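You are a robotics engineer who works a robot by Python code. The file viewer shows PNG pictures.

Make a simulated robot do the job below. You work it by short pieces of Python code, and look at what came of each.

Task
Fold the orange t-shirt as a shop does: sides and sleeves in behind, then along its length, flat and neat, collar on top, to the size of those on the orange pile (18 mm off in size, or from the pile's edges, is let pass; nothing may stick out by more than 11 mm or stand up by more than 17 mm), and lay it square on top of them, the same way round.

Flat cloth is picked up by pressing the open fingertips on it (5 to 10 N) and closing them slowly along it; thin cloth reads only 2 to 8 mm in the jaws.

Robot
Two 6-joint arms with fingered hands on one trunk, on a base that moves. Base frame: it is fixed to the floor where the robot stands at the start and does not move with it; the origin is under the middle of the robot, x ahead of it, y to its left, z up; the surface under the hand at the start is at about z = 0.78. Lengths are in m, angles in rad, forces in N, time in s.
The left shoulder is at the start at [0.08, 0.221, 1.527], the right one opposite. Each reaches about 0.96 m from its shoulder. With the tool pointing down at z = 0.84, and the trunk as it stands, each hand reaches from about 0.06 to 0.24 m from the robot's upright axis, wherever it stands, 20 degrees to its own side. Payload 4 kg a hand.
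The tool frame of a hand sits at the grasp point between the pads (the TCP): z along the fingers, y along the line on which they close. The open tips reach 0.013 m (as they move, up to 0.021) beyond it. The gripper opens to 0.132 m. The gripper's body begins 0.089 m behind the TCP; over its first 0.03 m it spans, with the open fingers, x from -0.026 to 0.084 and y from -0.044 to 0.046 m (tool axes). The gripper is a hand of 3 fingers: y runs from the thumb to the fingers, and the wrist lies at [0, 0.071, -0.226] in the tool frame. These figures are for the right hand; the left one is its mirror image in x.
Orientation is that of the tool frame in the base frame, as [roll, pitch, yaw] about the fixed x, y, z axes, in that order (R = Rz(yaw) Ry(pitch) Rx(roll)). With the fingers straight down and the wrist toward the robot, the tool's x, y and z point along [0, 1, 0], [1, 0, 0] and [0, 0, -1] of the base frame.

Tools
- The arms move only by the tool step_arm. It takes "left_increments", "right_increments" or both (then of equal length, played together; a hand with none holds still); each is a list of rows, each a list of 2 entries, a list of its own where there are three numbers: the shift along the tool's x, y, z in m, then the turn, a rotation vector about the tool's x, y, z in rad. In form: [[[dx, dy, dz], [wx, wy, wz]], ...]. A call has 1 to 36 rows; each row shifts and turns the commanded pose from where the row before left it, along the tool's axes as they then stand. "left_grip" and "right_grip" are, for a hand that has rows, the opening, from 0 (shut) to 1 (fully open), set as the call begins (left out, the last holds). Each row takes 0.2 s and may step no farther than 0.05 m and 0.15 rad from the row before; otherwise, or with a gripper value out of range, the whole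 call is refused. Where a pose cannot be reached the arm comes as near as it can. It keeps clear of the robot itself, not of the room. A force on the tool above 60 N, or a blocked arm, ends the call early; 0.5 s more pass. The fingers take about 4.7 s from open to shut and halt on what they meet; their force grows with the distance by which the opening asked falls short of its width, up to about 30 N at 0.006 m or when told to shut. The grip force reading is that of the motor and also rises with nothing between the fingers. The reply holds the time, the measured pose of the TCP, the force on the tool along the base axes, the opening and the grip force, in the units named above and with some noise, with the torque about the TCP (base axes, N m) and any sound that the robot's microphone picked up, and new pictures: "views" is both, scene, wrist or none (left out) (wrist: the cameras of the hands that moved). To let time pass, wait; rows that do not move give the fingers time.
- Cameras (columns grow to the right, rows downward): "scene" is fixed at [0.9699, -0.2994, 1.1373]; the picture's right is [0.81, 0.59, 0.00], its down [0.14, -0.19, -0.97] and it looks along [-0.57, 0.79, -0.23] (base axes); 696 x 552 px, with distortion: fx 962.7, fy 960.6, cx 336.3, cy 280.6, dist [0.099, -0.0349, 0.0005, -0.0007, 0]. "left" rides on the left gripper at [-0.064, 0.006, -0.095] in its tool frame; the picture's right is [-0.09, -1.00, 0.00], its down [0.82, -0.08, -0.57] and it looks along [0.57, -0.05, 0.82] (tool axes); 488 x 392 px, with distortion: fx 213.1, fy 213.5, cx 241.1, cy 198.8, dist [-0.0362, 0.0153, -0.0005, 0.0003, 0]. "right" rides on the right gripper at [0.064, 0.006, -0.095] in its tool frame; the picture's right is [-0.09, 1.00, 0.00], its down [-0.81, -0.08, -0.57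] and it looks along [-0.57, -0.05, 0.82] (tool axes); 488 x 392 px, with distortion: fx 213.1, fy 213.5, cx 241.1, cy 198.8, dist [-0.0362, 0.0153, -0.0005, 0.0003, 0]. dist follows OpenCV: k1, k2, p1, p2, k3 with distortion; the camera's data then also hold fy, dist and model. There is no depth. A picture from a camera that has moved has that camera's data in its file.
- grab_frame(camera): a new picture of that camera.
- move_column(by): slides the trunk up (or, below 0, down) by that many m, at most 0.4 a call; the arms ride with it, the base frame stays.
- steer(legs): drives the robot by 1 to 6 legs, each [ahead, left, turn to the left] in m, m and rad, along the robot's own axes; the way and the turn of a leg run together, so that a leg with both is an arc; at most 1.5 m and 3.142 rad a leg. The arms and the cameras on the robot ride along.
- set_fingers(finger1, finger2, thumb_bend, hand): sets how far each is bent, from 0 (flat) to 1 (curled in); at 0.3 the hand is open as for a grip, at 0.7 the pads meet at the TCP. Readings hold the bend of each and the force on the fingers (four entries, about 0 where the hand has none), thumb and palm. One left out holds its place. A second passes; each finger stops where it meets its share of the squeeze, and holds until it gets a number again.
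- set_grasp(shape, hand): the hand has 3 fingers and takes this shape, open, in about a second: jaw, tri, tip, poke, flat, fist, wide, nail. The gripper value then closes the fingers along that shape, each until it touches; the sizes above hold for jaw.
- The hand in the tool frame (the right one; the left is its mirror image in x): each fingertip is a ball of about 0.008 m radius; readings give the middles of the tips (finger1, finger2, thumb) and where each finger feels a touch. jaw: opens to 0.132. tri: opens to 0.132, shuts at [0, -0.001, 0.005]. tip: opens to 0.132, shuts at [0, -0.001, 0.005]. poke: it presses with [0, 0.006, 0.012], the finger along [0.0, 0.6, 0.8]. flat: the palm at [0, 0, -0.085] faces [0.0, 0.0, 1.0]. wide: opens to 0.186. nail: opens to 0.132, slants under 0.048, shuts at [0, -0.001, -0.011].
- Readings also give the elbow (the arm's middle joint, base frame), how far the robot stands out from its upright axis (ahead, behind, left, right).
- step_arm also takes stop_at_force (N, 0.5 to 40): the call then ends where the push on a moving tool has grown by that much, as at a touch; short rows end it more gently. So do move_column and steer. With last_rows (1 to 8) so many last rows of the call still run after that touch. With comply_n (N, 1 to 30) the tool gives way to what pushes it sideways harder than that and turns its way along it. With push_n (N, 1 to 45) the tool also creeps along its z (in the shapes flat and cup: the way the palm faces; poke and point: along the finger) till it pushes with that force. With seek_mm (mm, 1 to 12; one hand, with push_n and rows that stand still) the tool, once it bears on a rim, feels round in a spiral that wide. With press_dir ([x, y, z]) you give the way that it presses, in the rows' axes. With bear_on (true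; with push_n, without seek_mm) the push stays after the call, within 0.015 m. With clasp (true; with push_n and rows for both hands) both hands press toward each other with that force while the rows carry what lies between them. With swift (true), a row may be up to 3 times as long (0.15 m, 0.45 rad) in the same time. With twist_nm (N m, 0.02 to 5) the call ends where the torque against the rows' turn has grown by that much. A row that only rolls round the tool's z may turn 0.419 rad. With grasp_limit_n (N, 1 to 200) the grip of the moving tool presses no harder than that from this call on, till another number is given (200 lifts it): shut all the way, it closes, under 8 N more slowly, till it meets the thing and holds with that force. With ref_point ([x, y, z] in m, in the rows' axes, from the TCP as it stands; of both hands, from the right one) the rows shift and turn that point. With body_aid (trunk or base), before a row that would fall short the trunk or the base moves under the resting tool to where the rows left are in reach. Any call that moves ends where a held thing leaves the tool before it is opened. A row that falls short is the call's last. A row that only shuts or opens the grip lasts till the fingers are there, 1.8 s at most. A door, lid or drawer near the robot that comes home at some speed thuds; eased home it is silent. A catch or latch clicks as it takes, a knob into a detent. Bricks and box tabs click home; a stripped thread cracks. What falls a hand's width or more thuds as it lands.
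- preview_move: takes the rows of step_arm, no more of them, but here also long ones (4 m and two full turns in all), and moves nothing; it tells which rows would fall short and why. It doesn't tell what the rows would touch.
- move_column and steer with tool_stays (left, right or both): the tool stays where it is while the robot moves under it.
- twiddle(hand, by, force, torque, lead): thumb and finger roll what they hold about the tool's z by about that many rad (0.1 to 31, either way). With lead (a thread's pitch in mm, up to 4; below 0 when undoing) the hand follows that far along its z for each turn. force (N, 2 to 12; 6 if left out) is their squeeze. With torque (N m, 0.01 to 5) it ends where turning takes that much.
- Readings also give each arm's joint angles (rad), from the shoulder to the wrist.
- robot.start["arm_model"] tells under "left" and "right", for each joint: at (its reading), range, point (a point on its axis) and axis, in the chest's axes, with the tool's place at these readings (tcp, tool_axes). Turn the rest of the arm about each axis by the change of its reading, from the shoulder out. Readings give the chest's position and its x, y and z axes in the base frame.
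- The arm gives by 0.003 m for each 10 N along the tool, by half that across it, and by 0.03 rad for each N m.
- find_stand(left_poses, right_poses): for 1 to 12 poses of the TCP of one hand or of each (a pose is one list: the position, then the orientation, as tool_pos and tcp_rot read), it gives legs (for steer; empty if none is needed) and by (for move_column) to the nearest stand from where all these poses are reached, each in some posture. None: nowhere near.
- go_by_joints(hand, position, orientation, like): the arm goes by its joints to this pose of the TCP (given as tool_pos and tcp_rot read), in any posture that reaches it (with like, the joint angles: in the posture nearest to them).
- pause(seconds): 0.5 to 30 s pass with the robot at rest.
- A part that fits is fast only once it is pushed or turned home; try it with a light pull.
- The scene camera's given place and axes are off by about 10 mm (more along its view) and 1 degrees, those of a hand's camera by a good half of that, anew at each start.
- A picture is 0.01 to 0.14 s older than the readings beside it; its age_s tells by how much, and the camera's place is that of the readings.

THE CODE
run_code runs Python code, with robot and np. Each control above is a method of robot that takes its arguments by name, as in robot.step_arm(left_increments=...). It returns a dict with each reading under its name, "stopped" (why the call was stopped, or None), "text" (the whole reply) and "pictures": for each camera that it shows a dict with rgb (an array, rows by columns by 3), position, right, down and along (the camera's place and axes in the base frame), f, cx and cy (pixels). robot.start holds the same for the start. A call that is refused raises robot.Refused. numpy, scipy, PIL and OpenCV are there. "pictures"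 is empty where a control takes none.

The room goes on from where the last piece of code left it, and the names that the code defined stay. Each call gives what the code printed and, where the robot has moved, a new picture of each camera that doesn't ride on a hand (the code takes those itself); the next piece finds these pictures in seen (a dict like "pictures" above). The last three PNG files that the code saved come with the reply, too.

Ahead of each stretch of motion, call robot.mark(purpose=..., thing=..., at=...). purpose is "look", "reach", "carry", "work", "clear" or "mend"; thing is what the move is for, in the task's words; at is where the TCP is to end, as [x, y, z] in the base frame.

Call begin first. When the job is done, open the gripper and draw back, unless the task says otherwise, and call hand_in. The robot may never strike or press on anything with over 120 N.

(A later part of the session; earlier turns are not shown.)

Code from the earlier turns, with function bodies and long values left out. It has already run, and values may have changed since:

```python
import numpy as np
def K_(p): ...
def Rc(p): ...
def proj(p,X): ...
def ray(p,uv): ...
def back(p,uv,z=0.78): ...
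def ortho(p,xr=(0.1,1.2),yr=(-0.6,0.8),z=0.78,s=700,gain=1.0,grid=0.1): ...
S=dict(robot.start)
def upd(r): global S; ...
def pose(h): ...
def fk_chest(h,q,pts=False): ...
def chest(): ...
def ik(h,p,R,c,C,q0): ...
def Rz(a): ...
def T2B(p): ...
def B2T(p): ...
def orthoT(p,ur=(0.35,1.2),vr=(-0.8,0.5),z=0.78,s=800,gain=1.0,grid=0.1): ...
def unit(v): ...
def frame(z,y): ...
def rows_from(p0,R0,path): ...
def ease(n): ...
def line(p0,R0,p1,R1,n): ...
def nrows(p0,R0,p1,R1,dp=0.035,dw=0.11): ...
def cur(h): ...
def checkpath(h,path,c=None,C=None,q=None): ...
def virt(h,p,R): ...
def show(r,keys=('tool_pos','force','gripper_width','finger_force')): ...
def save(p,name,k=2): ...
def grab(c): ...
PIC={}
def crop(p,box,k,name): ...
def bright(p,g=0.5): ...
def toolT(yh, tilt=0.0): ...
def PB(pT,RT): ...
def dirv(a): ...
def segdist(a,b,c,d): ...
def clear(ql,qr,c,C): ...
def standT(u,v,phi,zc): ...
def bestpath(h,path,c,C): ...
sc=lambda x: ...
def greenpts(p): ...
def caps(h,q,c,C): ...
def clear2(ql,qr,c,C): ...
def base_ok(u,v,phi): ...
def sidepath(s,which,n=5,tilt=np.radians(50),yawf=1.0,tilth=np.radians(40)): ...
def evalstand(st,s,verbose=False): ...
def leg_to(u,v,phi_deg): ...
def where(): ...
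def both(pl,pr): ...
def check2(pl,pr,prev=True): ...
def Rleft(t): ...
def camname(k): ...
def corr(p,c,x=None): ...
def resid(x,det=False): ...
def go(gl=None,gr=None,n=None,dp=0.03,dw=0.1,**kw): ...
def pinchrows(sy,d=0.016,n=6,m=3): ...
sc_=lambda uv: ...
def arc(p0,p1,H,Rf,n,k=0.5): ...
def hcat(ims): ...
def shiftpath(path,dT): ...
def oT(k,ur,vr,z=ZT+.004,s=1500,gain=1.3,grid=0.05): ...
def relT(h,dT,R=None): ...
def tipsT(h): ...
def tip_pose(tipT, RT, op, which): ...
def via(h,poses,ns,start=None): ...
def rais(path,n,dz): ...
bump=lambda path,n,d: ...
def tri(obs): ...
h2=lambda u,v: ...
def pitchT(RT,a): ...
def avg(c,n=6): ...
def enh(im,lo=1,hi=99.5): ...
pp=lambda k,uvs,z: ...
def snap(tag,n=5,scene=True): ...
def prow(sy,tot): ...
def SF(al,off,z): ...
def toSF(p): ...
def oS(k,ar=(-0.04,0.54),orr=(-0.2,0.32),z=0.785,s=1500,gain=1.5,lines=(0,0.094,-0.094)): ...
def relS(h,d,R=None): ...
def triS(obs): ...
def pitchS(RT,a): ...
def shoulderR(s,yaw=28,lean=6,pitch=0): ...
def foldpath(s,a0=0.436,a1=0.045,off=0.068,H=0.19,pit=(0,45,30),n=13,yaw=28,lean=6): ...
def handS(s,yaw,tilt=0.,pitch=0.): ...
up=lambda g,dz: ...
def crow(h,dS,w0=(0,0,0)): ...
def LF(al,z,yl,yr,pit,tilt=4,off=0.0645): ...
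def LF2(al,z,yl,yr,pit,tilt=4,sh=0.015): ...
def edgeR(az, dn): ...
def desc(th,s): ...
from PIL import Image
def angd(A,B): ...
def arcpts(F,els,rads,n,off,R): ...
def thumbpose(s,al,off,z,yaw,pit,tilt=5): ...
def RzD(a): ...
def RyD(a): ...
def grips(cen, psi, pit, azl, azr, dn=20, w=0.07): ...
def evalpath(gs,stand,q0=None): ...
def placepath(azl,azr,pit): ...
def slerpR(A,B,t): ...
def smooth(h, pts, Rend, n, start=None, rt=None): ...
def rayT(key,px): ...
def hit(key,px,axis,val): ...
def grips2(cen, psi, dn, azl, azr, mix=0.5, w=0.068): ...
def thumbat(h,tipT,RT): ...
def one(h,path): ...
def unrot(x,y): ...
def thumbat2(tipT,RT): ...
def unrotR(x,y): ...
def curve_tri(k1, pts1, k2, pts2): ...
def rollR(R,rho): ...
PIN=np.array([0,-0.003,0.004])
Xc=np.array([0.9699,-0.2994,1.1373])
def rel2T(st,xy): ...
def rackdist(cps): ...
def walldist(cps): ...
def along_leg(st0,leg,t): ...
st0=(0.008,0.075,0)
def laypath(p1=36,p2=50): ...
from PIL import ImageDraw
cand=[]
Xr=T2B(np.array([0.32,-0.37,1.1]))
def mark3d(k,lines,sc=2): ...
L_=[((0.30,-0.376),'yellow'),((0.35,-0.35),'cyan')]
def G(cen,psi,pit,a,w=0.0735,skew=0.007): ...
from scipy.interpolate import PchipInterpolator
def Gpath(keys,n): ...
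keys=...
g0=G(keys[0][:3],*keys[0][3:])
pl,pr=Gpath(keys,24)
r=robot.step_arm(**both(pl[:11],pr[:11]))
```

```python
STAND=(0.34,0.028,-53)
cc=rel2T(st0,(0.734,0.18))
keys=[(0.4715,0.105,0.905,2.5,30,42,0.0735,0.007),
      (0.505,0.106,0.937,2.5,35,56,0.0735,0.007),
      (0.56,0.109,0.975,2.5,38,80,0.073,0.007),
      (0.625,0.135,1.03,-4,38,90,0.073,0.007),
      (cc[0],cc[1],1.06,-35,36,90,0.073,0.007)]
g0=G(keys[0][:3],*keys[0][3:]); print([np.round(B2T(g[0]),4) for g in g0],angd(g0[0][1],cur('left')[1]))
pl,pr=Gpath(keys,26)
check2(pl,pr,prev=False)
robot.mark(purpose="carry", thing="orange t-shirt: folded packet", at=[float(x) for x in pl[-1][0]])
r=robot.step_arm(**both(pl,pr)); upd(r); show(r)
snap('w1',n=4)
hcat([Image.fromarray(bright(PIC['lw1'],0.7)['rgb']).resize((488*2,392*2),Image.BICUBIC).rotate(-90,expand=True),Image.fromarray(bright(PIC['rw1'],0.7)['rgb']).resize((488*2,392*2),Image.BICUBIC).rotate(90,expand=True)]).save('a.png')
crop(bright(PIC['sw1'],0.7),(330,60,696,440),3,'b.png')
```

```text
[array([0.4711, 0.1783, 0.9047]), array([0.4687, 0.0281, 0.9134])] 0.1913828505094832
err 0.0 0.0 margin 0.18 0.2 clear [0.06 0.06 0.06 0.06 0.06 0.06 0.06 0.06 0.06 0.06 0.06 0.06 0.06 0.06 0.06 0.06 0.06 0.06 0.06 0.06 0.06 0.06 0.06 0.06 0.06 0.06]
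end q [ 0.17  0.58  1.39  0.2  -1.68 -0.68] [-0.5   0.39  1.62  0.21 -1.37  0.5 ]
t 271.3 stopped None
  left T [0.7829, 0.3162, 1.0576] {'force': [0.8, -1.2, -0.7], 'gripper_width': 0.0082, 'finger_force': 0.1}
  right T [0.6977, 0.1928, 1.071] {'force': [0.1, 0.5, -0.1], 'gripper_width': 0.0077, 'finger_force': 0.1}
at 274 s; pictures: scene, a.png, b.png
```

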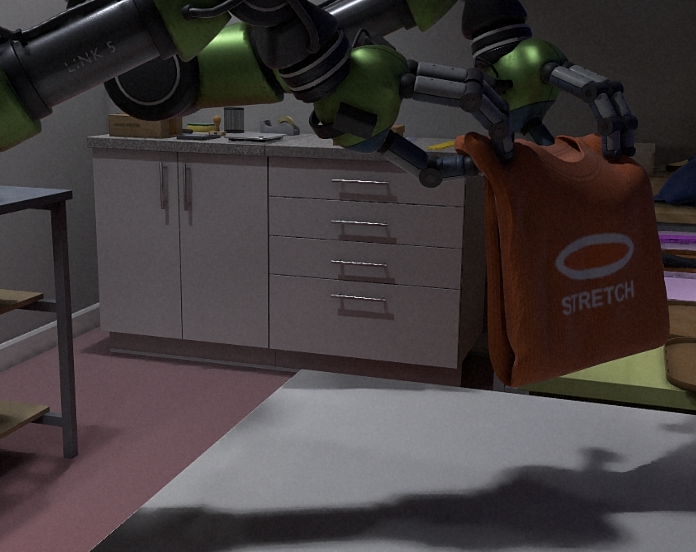

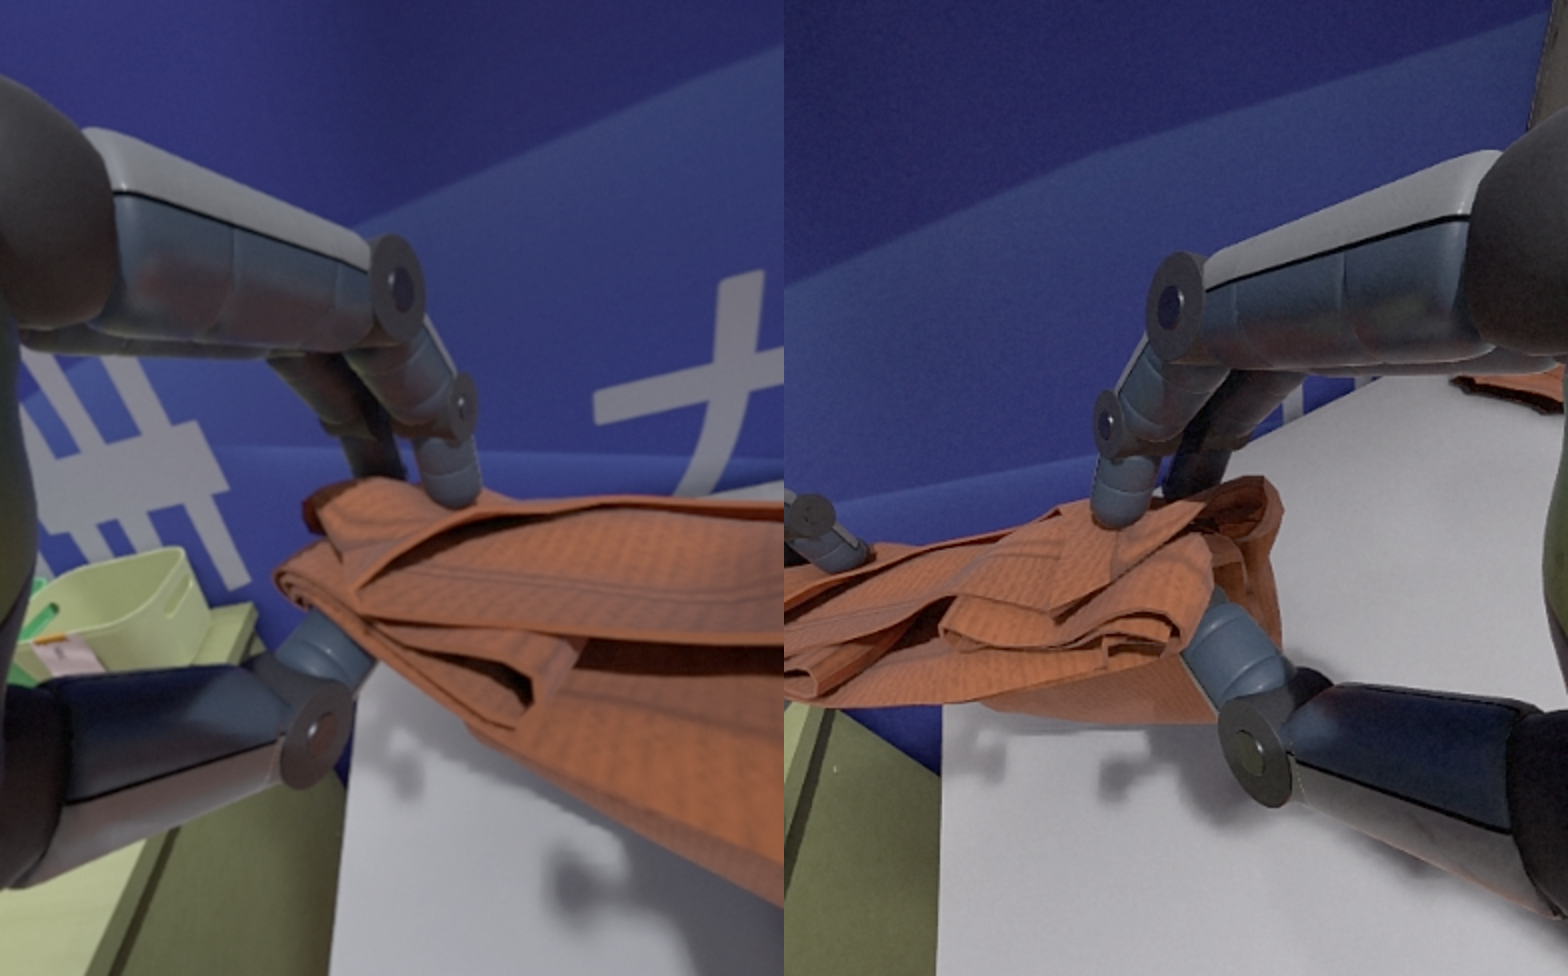

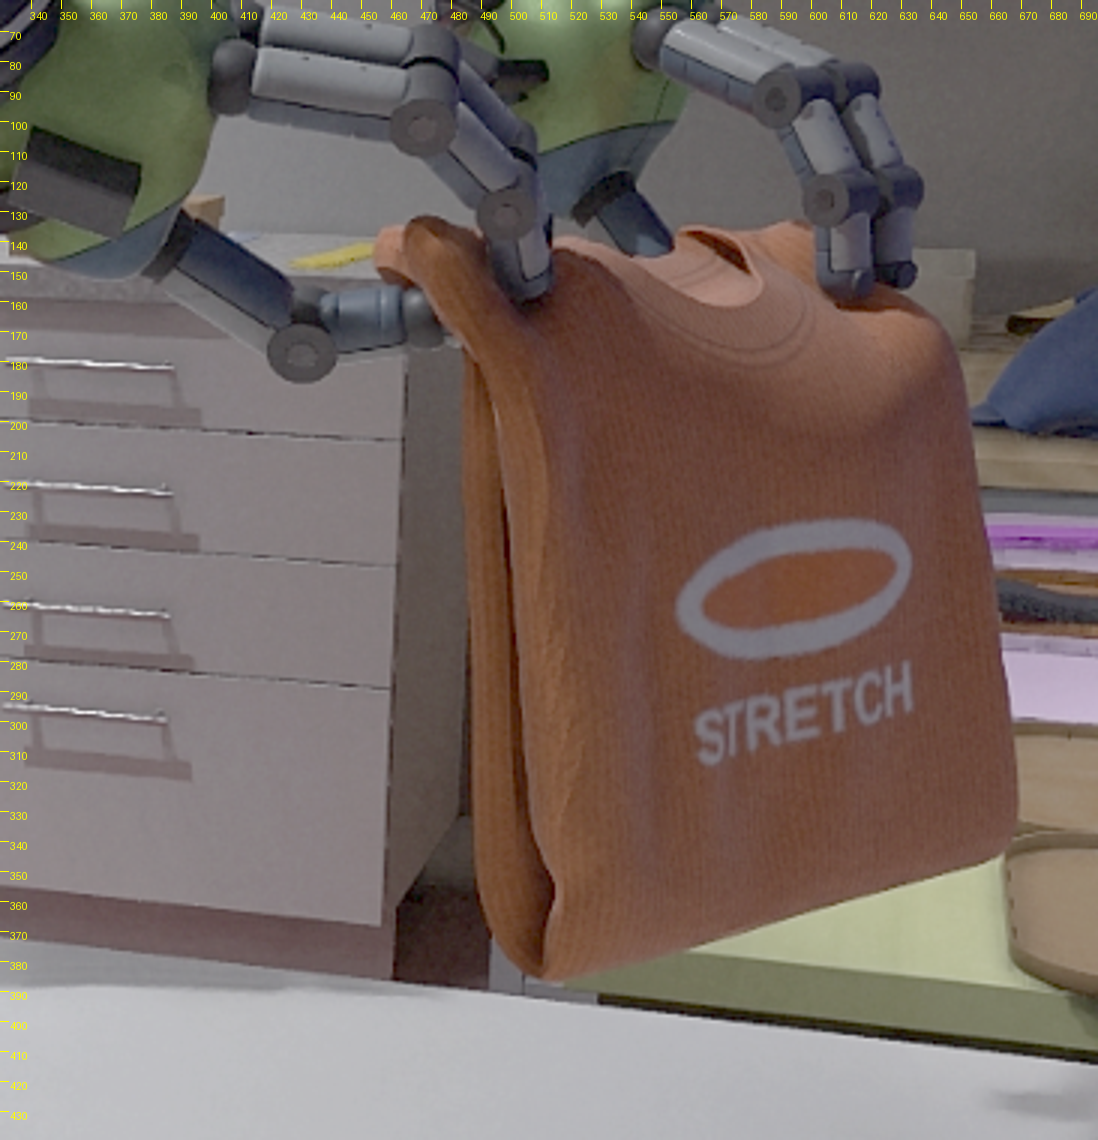

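```python
def uL2(x,y): return (y/2,392-x/2)
def uR2(x,y): return (488-y/2,x/2)
cen=np.array([cc[0],cc[1],1.06])
def toP(p,cen=cen,psi=-35): return np.round(RzD(-psi)@(np.array(p)-cen),4)
a=tri([('sw1',(665,343)),('lw1',uL2(468,735)),('rw1',uR2(198,708))]); print(a,toP(a[0]))
a=tri([('sw1',(665,343)),('rw1',uR2(198,708))]); print(a,toP(a[0]))
# right bottom corner: on the ray, 0.192 from the left one
cam=corr(PIC['sw1'],'scene')
for z in (0.86,0.87,0.88,0.89):
    print(z,toP(hit('sw1',(512,386),2,z)),toP(hit('sw1',(665,343),2,z)))
for px in (uR2(300,724),uR2(420,724)):
    print([toP(hit('rw1',px,2,z)).tolist() for z in (0.87,0.88,0.89)])
print(toP(B2T(cur('left')[0])+RzD(-19.7)@cur('left')[1]@PIN),toP(B2T(cur('right')[0])+RzD(-19.7)@cur('right')[1]@PIN))
print(S['chest position'],S['right_elbow'],S['right_joint angles'])
```

```text
(array([0.8357, 0.3332, 0.8802]), [0.0058, 0.0096, 0.0066]) [ 0.0319  0.1178 -0.1798]
(array([0.8412, 0.3415, 0.8788]), [0.0005, 0.0005]) [ 0.0316  0.1278 -0.1812]
0.86 [-0.0017 -0.0464 -0.2   ] [-0.0065  0.1871 -0.2   ]
0.87 [ 0.0188 -0.0686 -0.19  ] [ 0.0139  0.1562 -0.19  ]
0.88 [ 0.0384 -0.0915 -0.18  ] [ 0.0335  0.1248 -0.18  ]
0.89 [ 0.0589 -0.1138 -0.17  ] [ 0.0533  0.0947 -0.17  ]
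[[0.0275, 0.0461, -0.19], [0.0235, 0.0397, -0.18], [0.0189, 0.034, -0.17]]
[[0.0306, -0.0384, -0.19], [0.0265, -0.0413, -0.18], [0.0224, -0.0442, -0.17]]
[ 0.0003  0.0739 -0.007 ] [-0.     -0.0731  0.0072]
[-0.0144, 0.0753, 1.4219] [0.247, 0.023, 1.087] [-0.504, 0.377, 0.0, 1.651, 0.216, -1.386, 0.504]
at 274 s; pictures: none, as the robot has not moved
```

```python
leg=leg_to(*STAND); print(leg)
ql=np.array(S['left_joint angles']); qr=np.array(S['right_joint angles'])
for t in np.linspace(0,1,6):
    st=along_leg(st0,leg,t); c,C=standT(st[0],st[1],np.radians(st[2]),1.422)
    print('  ',np.round(st,3),'base',round(base_ok(*st),3),'rack',round(rackdist(caps('right',qr,c,C)),3),'wall',round(walldist(caps('left',ql,c,C)),3))
robot.mark(purpose="carry", thing="orange t-shirt: folded packet, to the orange pile", at=[float(x) for x in G((0.925,-0.45,1.06),-88,36,90)[0][0]])
r=robot.steer(legs=[[float(x) for x in leg]]); upd(r); show(r); where()
snap('w2',n=4)
hcat([Image.fromarray(bright(PIC['lw2'],0.7)['rgb']).resize((488*2,392*2),Image.BICUBIC).rotate(-90,expand=True),Image.fromarray(bright(PIC['rw2'],0.7)['rgb']).resize((488*2,392*2),Image.BICUBIC).rotate(90,expand=True)]).save('a.png')
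save(PIC['sw2'],'b.png',1)
print(proj(corr(PIC['rw2'],'right'),Xc),proj(corr(PIC['lw2'],'left'),Xc))
```

```text
[0.3295902433584779, 0.1098135324908249, -0.9251946409141117]
   [0.008 0.075 0.   ] base 0.19 rack 0.153 wall 0.348
   [  0.076   0.091 -10.602] base 0.149 rack 0.159 wall 0.25
   [  0.145   0.094 -21.204] base 0.108 rack 0.16 wall 0.178
   [  0.214   0.084 -31.806] base 0.107 rack 0.147 wall 0.133
   [  0.279   0.062 -42.408] base 0.086 rack 0.106 wall 0.118
   [  0.34    0.028 -53.01 ] base 0.043 rack 0.064 wall 0.126
t 277.8 stopped None
  left T [1.0037, -0.4392, 1.0573] {'force': [-0.9, -1.0, -0.6], 'gripper_width': 0.0082, 'finger_force': 0.1}
  right T [0.8539, -0.4473, 1.0707] {'force': [0.8, 0.8, -0.1], 'gripper_width': 0.0077, 'finger_force': 0.0}
stand [0.341  0.0309] -52.36 chest [0.3152, 0.1417, 1.4219]
[404.29075946 250.3287776 ] [-10000. -10000.]
at 279 s; pictures: scene, a.png, b.png
```

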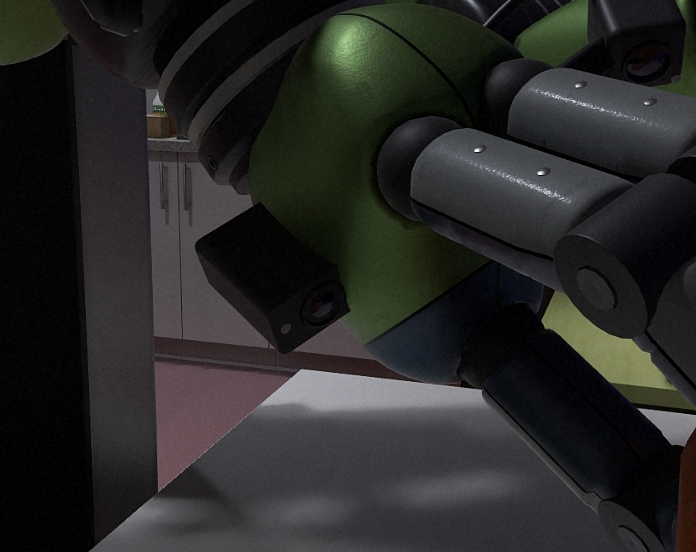

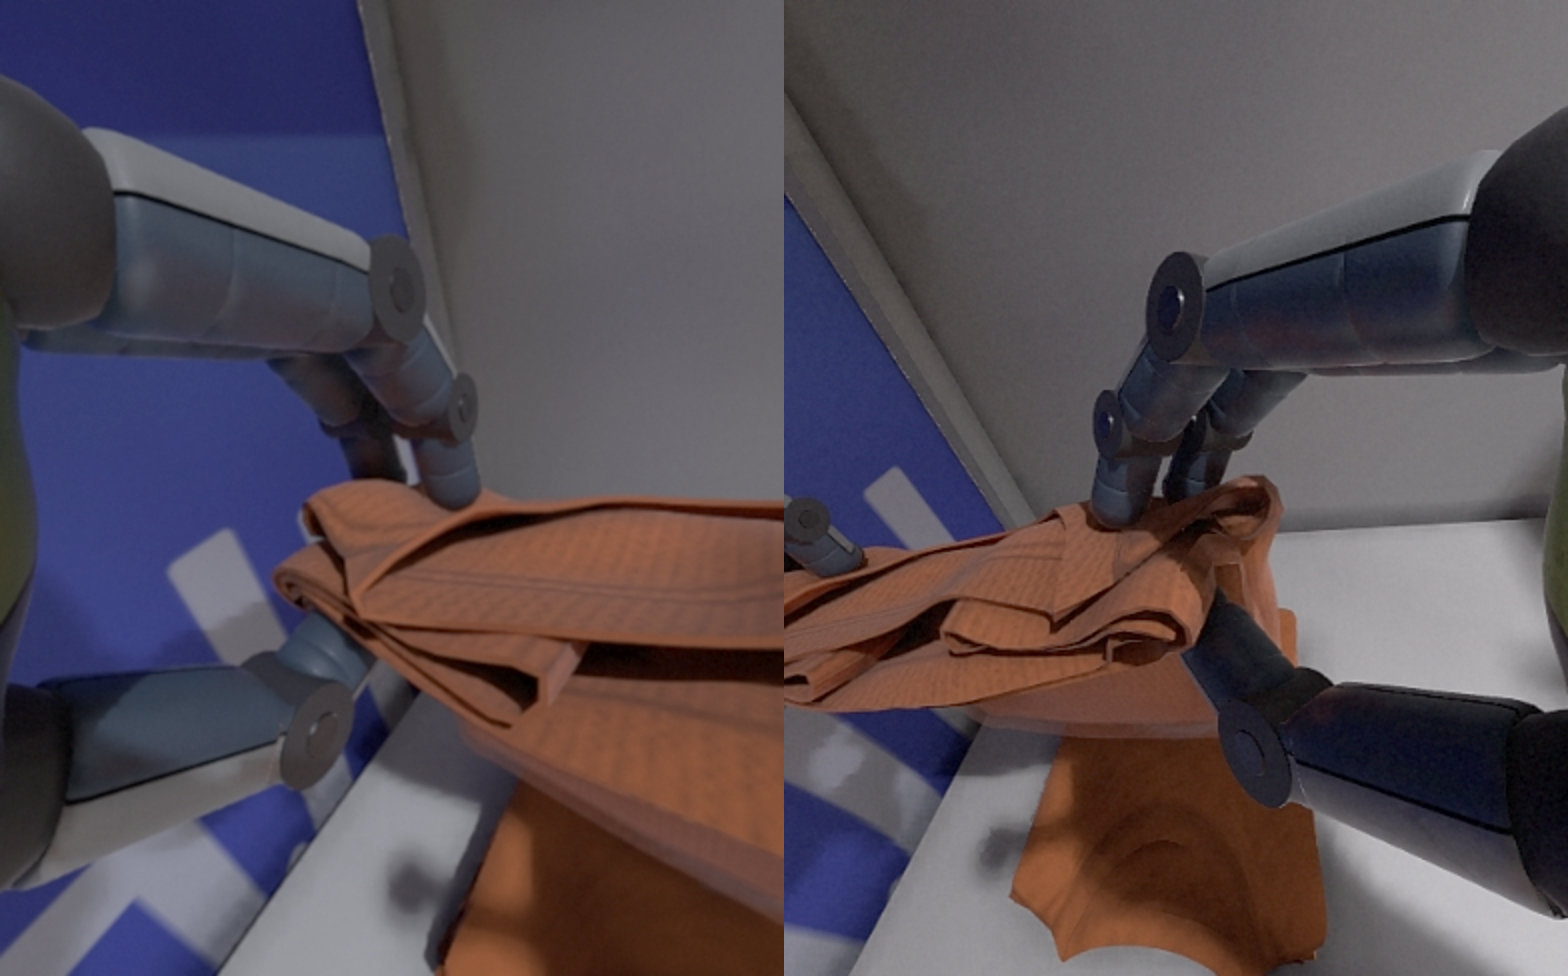

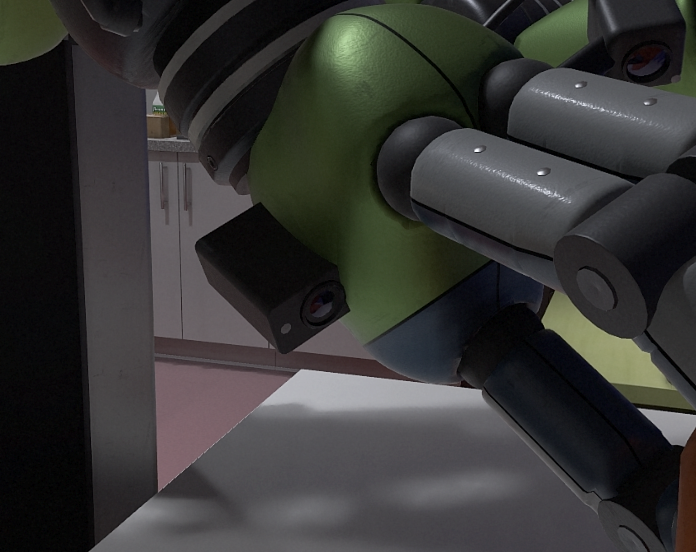

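```python
snap('w2',n=8,scene=False)
ims=[oT(k,(0.78,1.08),(-0.66,-0.32),z=0.815,s=2300,gain=2.0) for k in ['rw2','lw2']]
hcat(ims).save('a.png')
crop(bright(PIC['rw2'],0.55),(0,90,220,300),6,'b.png')
```

```text
at 279 s; pictures: a.png, b.png
```

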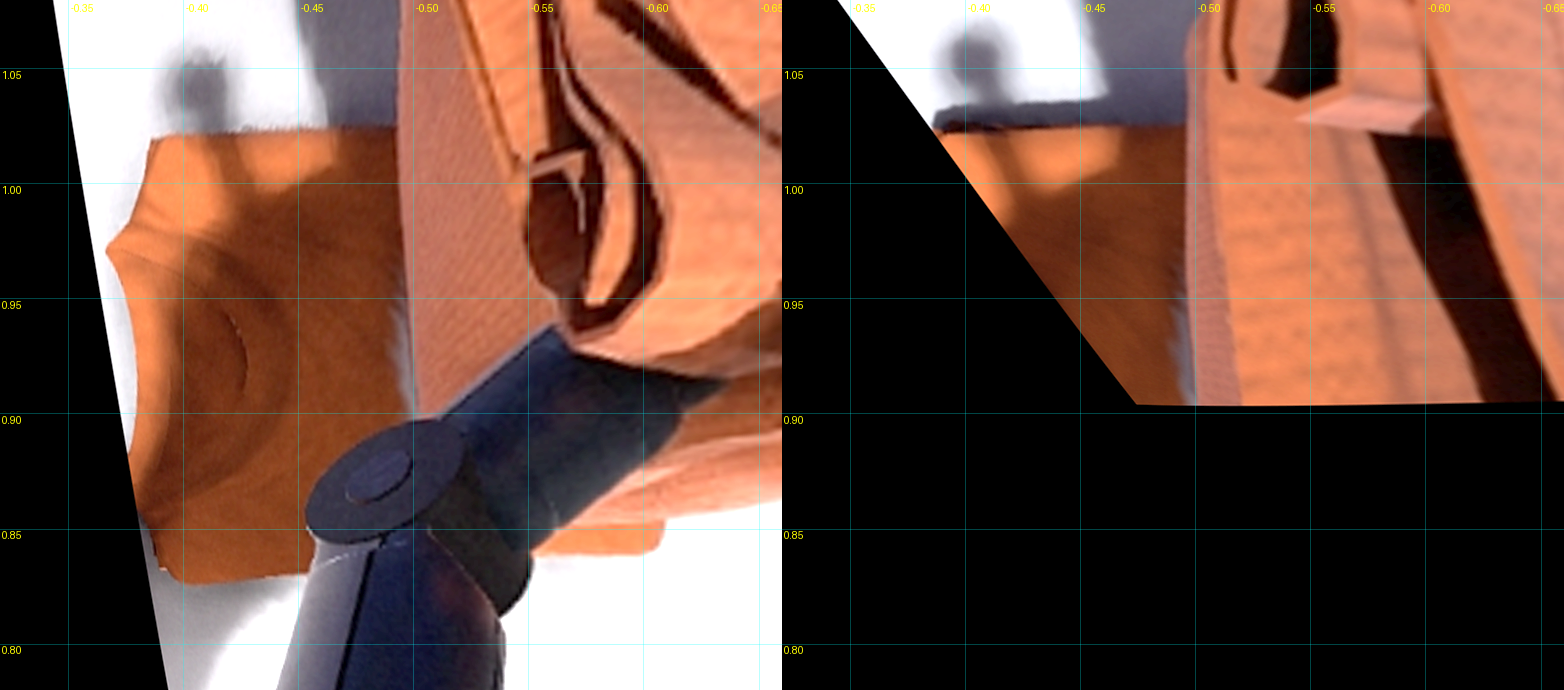

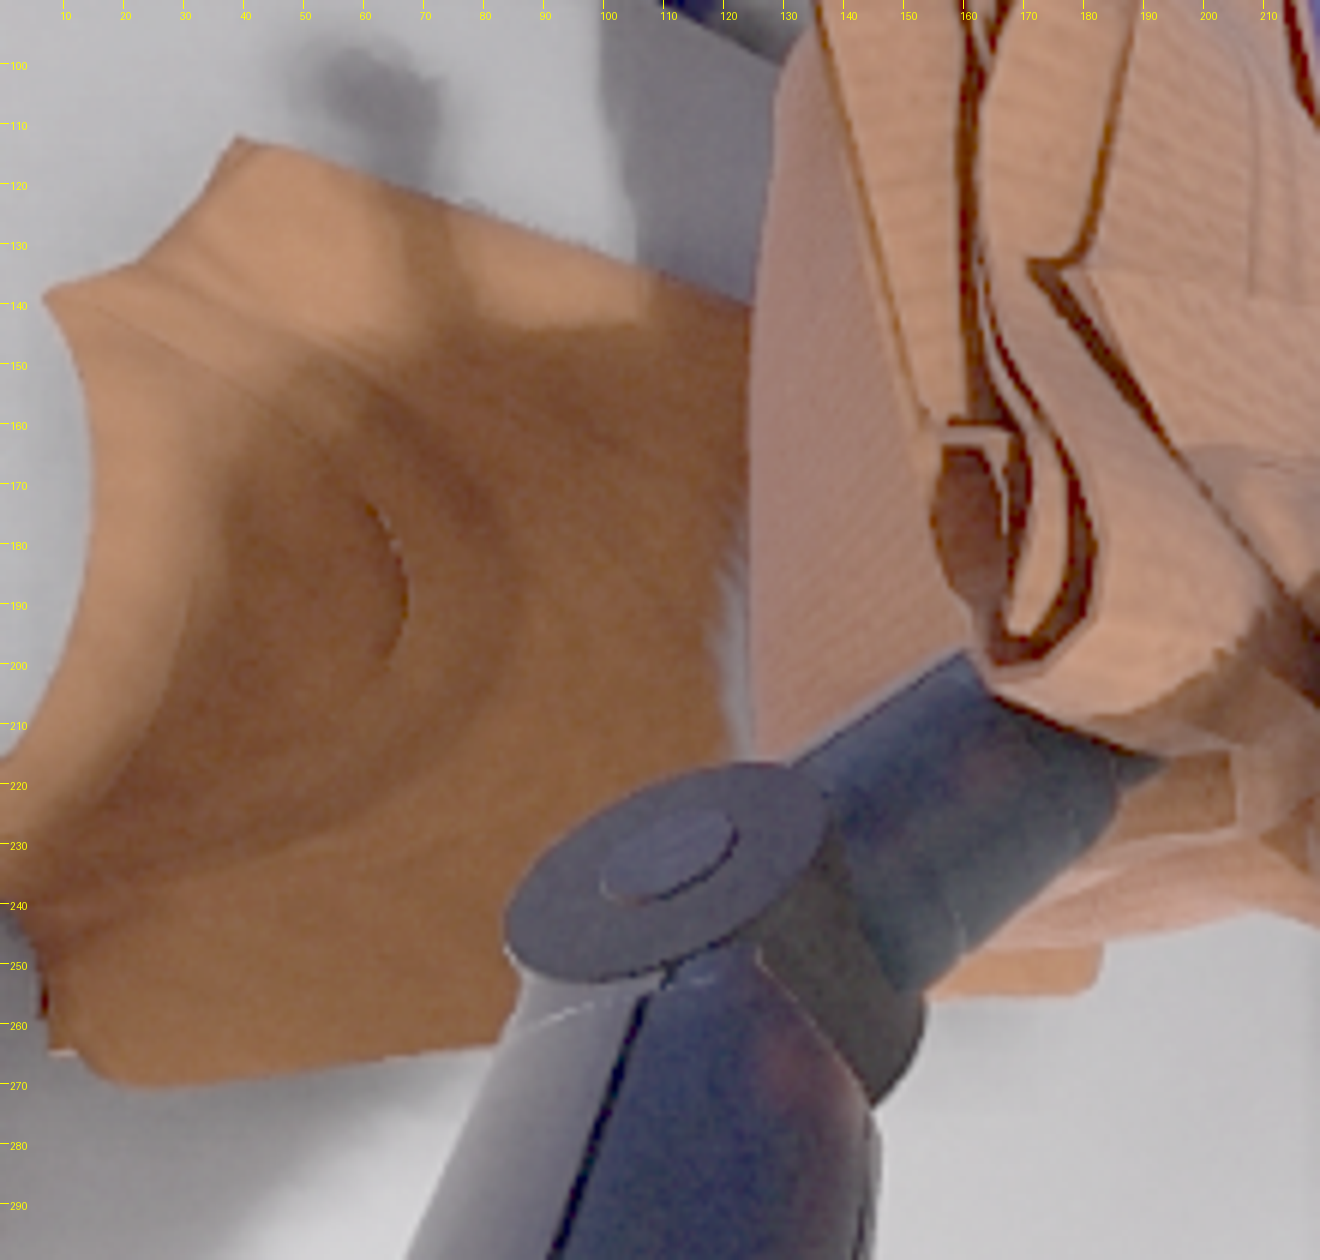

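```python
for pit in (40,48,55):
    g=G((0.9255,-0.43,0.845),-87,pit,15)
    for gg in g:
        p=B2T(gg[0]);R=RzD(-19.7)@gg[1]
        print(pit,{k:np.round(p+R@np.array(v),3).tolist() for k,v in (('tip',(0,-0.013,0.005)),('knu',(0,-0.043,-0.038)),('base',(0,-0.03,-0.095)))})
keysD=[(0.929,-0.4475,1.06,-87.4,36,90,0.073,0.007),
       (0.9285,-0.53,1.045,-87,36,90,0.073,0.007),
       (0.928,-0.582,1.02,-87,36,90,0.073,0.007),
       (0.928,-0.586,1.002,-87,36,90,0.073,0.007)]
g0=G(keysD[0][:3],*keysD[0][3:]); print([np.round(B2T(g[0]),4) for g in g0],angd(g0[0][1],cur('left')[1]))
pl,pr=Gpath(keysD,16)
check2(pl,pr)
c=np.array(S['chest position']);C=np.array(S['chest axes']).T
for o in checkpath('right',pr,c,C)[-1:]: print(rackdist(caps('right',o[0],c,C)),np.round(B2T(caps('right',o[0],c,C)[1][0]),3))
```

```text
40 {'tip': [0.999, -0.428, 0.834], 'knu': [0.994, -0.376, 0.833], 'base': [0.988, -0.336, 0.876]}
40 {'tip': [0.853, -0.422, 0.839], 'knu': [0.819, -0.382, 0.83], 'base': [0.774, -0.362, 0.861]}
48 {'tip': [0.999, -0.427, 0.835], 'knu': [0.994, -0.375, 0.841], 'base': [0.988, -0.342, 0.889]}
48 {'tip': [0.853, -0.42, 0.839], 'knu': [0.819, -0.38, 0.837], 'base': [0.774, -0.364, 0.87]}
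55 {'tip': [0.999, -0.426, 0.836], 'knu': [0.994, -0.375, 0.849], 'base': [0.988, -0.348, 0.9]}
55 {'tip': [0.853, -0.42, 0.84], 'knu': [0.819, -0.379, 0.843], 'base': [0.774, -0.368, 0.878]}
[array([ 1.0015, -0.4422,  1.0576]), array([ 0.8528, -0.4504,  1.0708])] 0.3564999126449379
err 0.0 0.0 margin 0.33 0.63 clear [0.06 0.06 0.06 0.06 0.06 0.06 0.06 0.06 0.06 0.06 0.06 0.06 0.06 0.06 0.06 0.06]
end q [ 0.01  0.96  0.54  0.16 -1.18 -0.6 ] [-0.27  0.55  1.19  0.38 -1.18  0.19]
every row is in reach
left fingertips at the last pose, as now bent (base frame): [[1.129, -0.219, 1.003], [1.15, -0.207, 1.004], [1.137, -0.206, 0.985]]
right fingertips at the last pose, as now bent (base frame): [[1.008, -0.261, 1.022], [0.999, -0.281, 1.012], [1.003, -0.261, 1.0]]
0.014921081945307155 [ 0.397 -0.305  1.122]
at 279 s; pictures: scene
```

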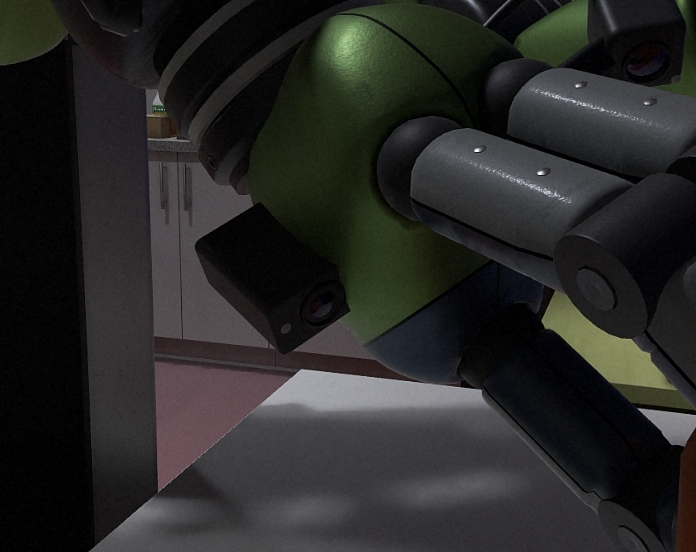

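```python
robot.mark(purpose="carry", thing="orange t-shirt: onto the orange pile", at=[float(x) for x in pl[-1][0]])
r=robot.step_arm(**both(pl,pr)); upd(r); show(r); print(S['chest position'],B2T(np.array(S['right_elbow'])))
snap('w3',n=6,scene=False)
hcat([Image.fromarray(bright(PIC['lw3'],0.7)['rgb']).resize((488*2,392*2),Image.BICUBIC).rotate(-90,expand=True),Image.fromarray(bright(PIC['rw3'],0.7)['rgb']).resize((488*2,392*2),Image.BICUBIC).rotate(90,expand=True)]).save('a.png')
ims=[oT(k,(0.78,1.08),(-0.70,-0.45),z=0.82,s=2300,gain=2.0) for k in ['rw3','lw3']]
hcat(ims).save('b.png')
```

```text
t 283.9 stopped None
  left T [1.0005, -0.5801, 0.9996] {'force': [-0.1, -0.9, -0.4], 'gripper_width': 0.0082, 'finger_force': 0.1}
  right T [0.8523, -0.5897, 1.0132] {'force': [0.4, 0.6, -0.3], 'gripper_width': 0.0075, 'finger_force': 0.1}
[0.316, 0.1405, 1.4219] [ 0.39501856 -0.30288668  1.119     ]
at 286 s; pictures: scene, a.png, b.png
```

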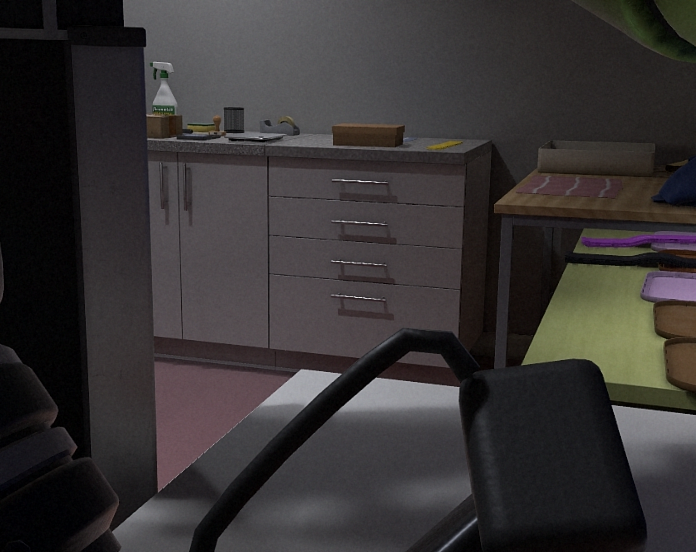

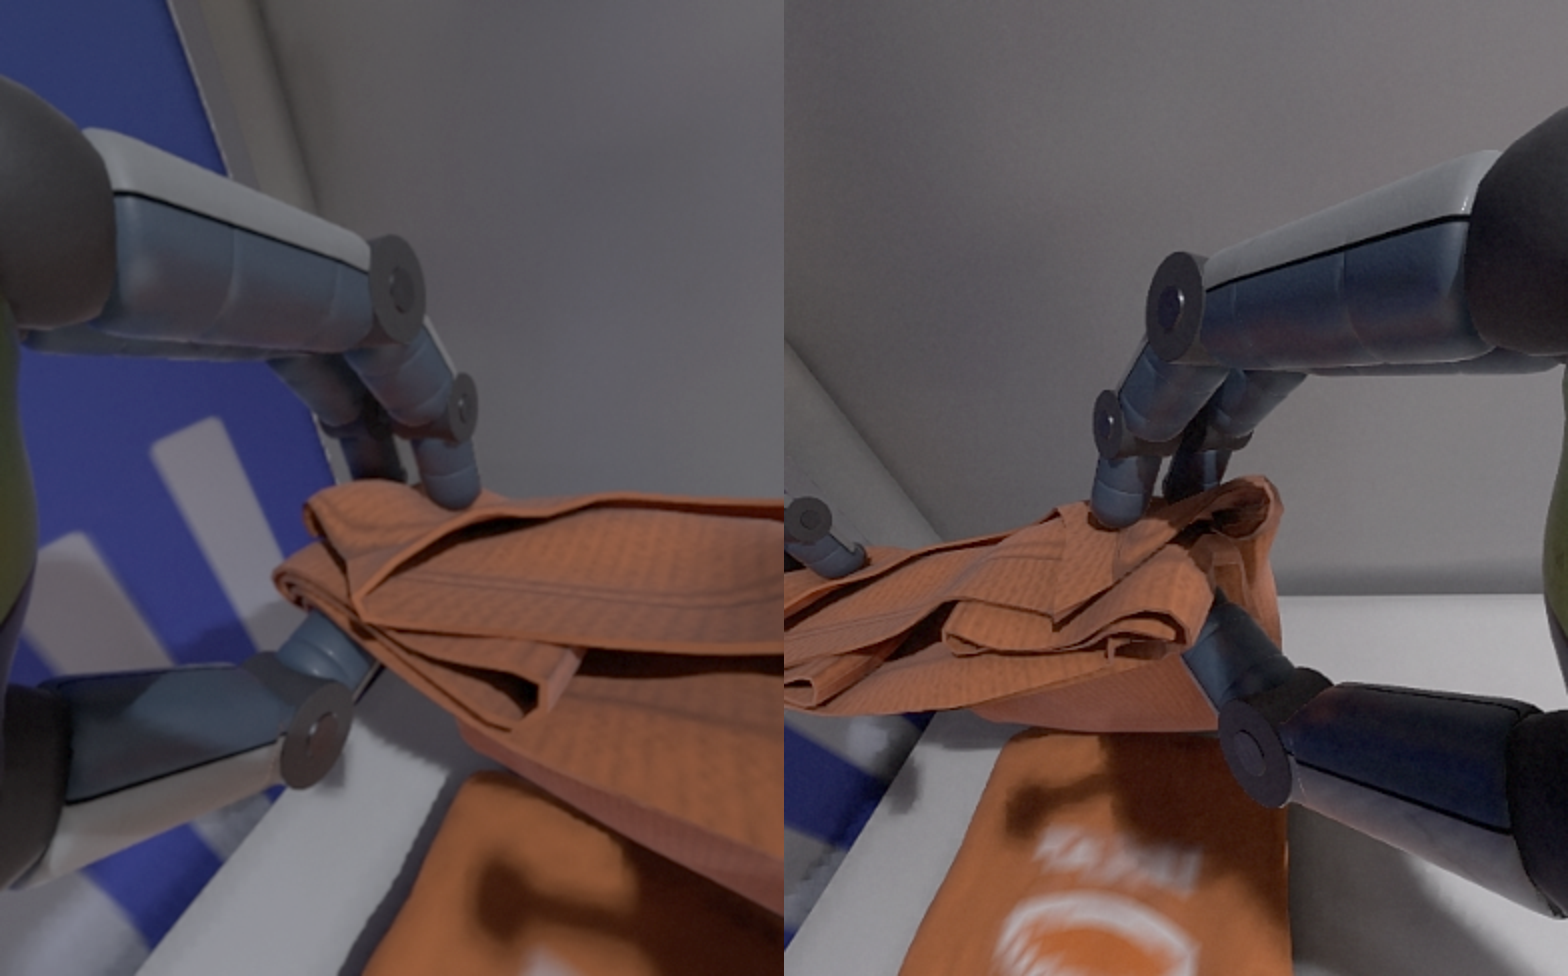

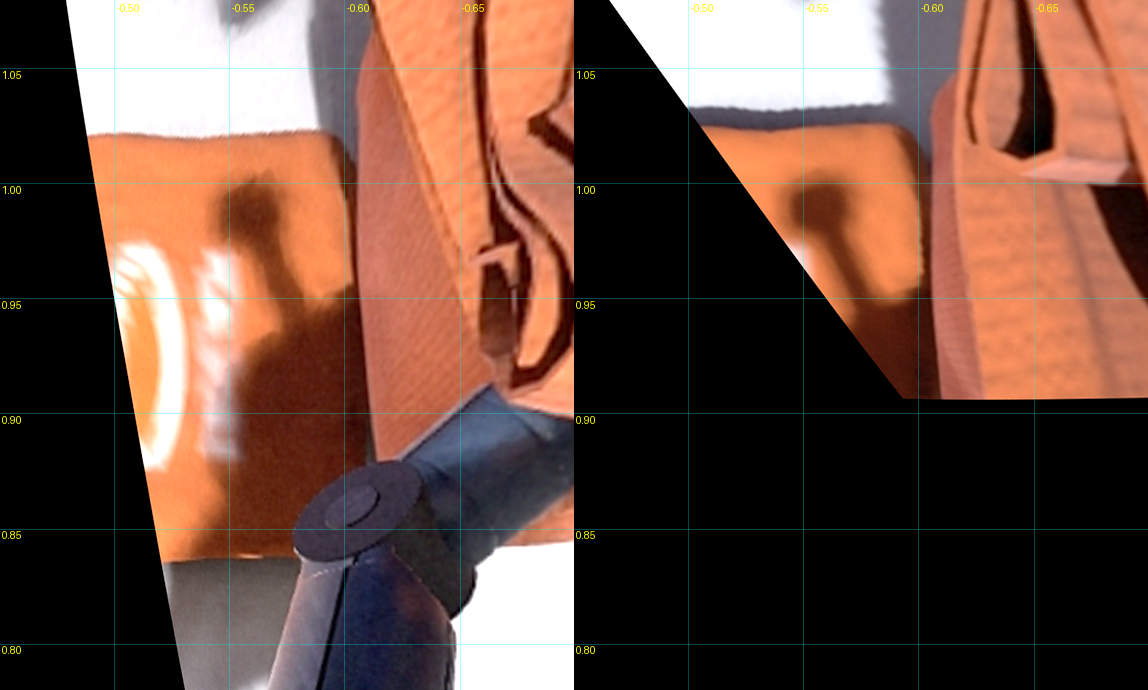

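```python
keysL=[(0.928,-0.586,1.002,-87,36,90,0.073,0.007),
       (0.9245,-0.580,0.989,-87,36,88,0.073,0.007),
       (0.9245,-0.553,0.982,-87,36,76,0.073,0.007),
       (0.9245,-0.515,0.966,-87,37,62,0.073,0.007),
       (0.925,-0.479,0.938,-87,38,46,0.073,0.007),
       (0.925,-0.457,0.907,-87,40,33,0.073,0.007)]
pl,pr=Gpath(keysL,18)
check2(pl,pr,prev=False)
robot.mark(purpose="carry", thing="orange t-shirt: onto the orange pile", at=[float(x) for x in pl[-1][0]])
r=robot.step_arm(**both(pl,pr)); upd(r); show(r)
snap('w4',n=6,scene=False)
hcat([Image.fromarray(bright(PIC['lw4'],0.7)['rgb']).resize((488*2,392*2),Image.BICUBIC).rotate(-90,expand=True),Image.fromarray(bright(PIC['rw4'],0.7)['rgb']).resize((488*2,392*2),Image.BICUBIC).rotate(90,expand=True)]).save('a.png')
crop(bright(PIC['rw4'],0.6),(80,170,280,300),7,'b.png')
```

```text
err 0.0 0.0 margin 0.52 0.84 clear [0.06 0.06 0.06 0.06 0.06 0.06 0.06 0.06 0.06 0.06 0.06 0.06 0.06 0.06 0.06 0.06 0.06 0.06]
end q [ 0.13  0.59  0.98  0.15 -1.32 -0.7 ] [-0.47  0.34  1.26  0.34 -1.01  0.36]
t 291.3 stopped None
  left T [0.9979, -0.4571, 0.9087] {'force': [-0.9, -1.1, -0.4], 'gripper_width': 0.0081, 'finger_force': 0.0}
  right T [0.8479, -0.4545, 0.9148] {'force': [0.5, 0.4, -0.3], 'gripper_width': 0.0075, 'finger_force': 0.1}
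at 294 s; pictures: scene, a.png, b.png
```

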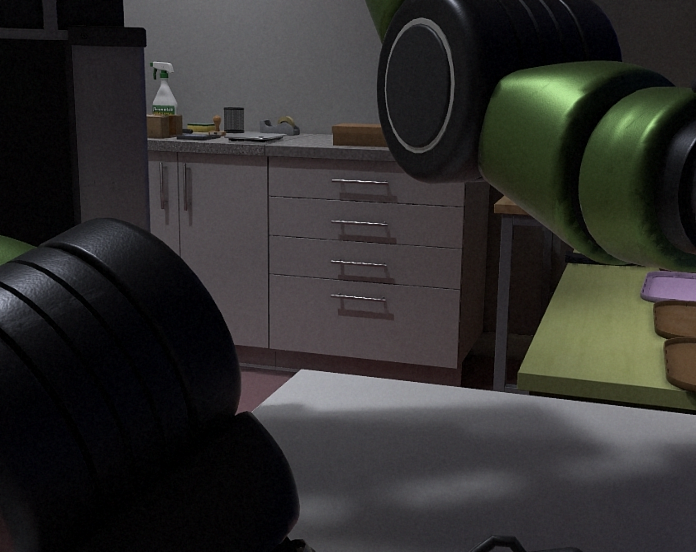

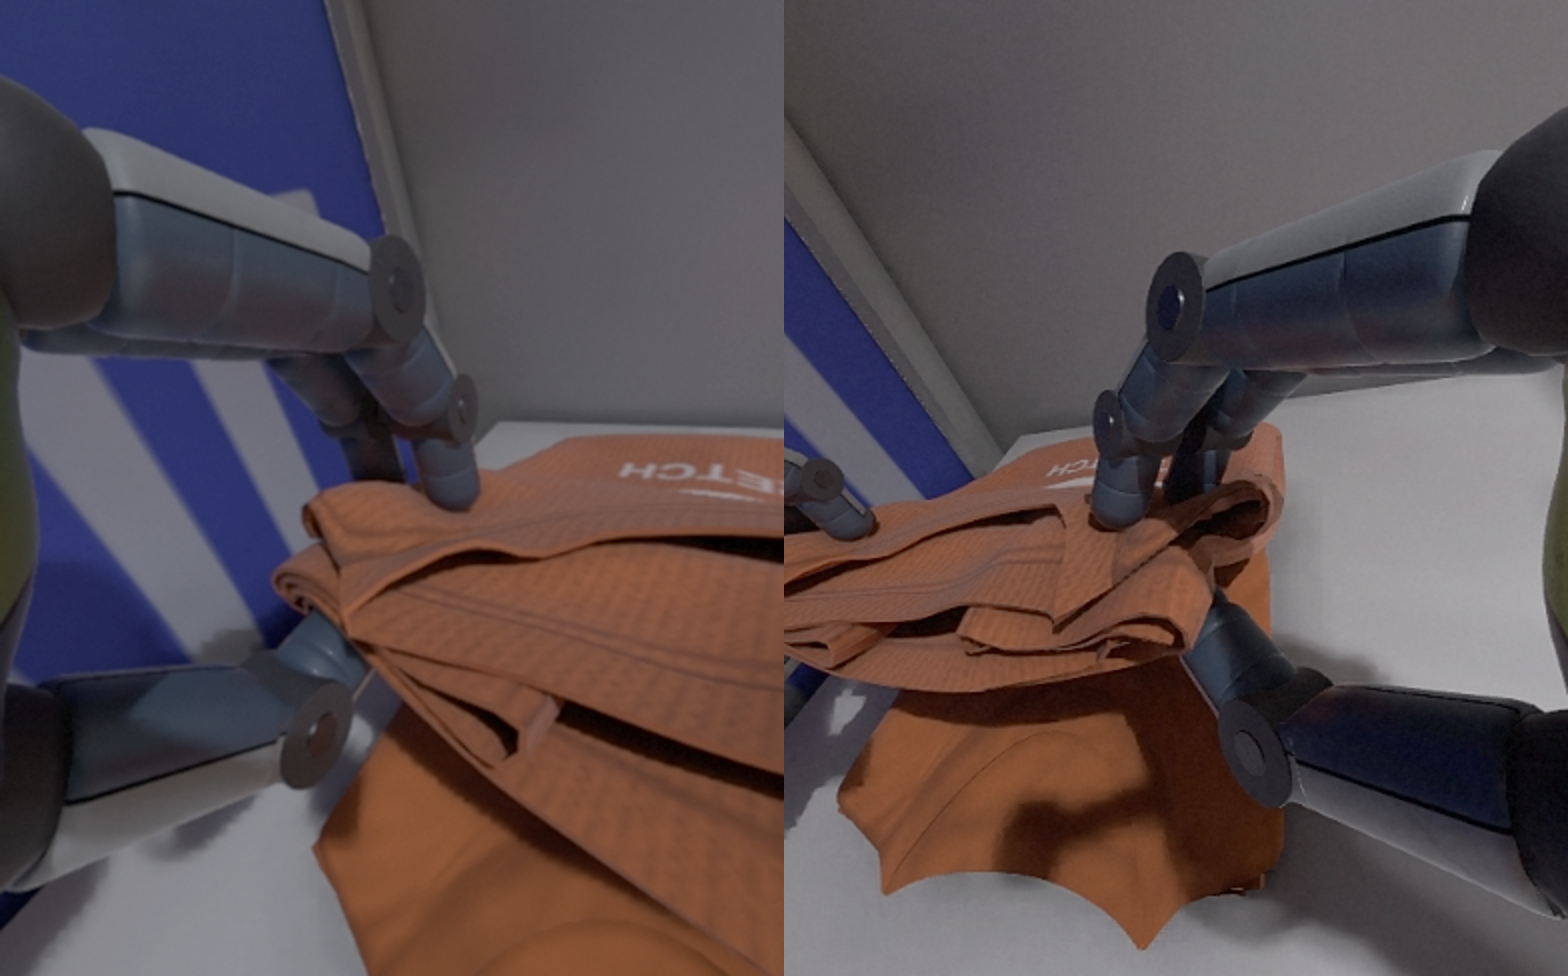

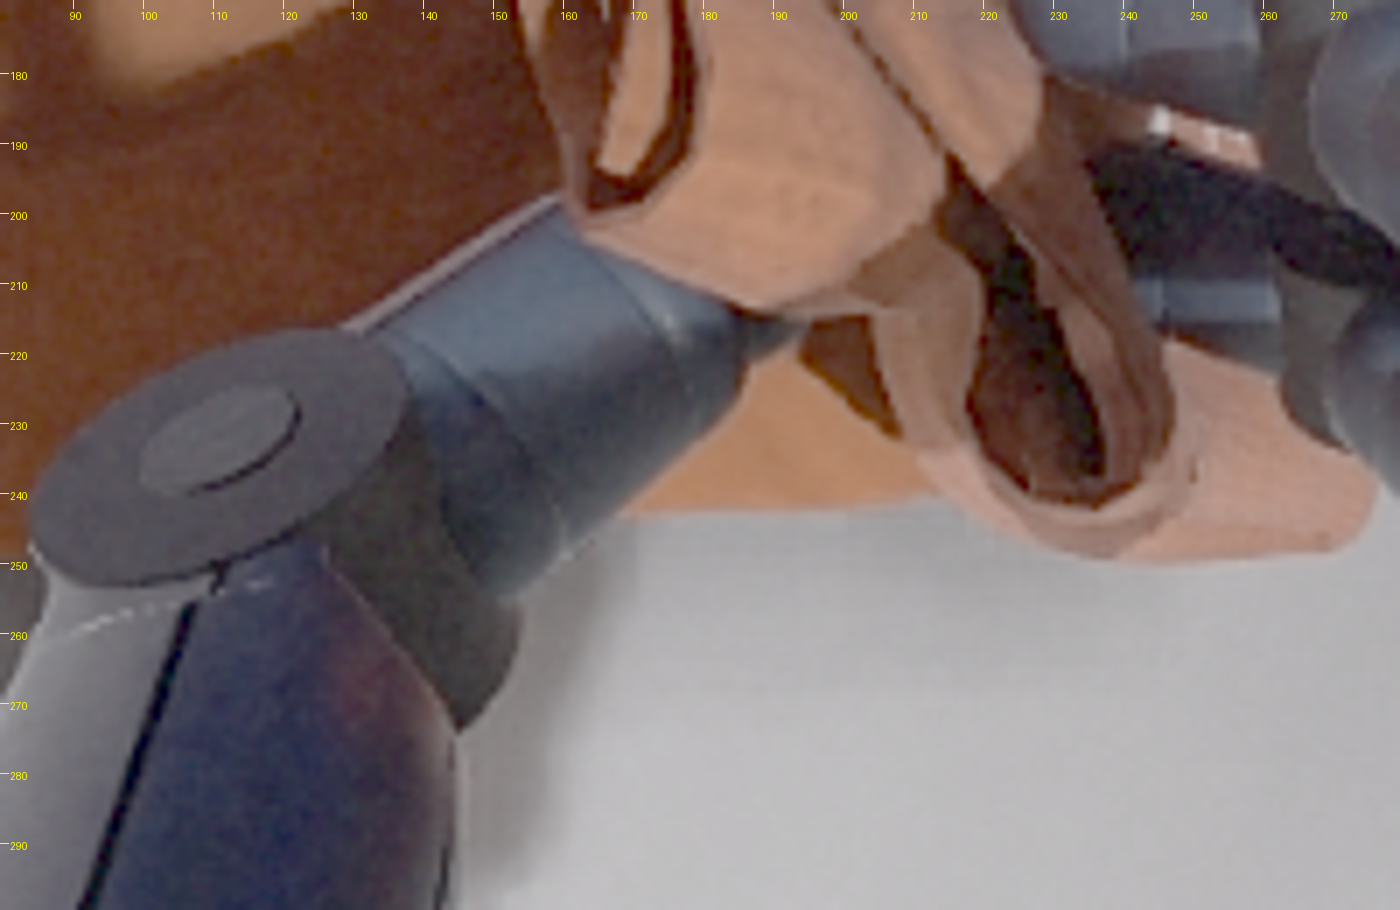

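```python
crop(bright(PIC['lw4'],0.7),(195,0,275,160),8,'a.png')
crop(bright(PIC['rw4'],0.7),(225,80,290,175),12,'b.png')
ims=[oT(k,(0.78,1.08),(-0.66,-0.33),z=z,s=2000,gain=1.6) for k,z in [('rw4',0.842),('lw4',0.842),('rw4',0.816)]]
hcat(ims).save('c.png')
```

```text
at 294 s; pictures: a.png, b.png, c.png
```

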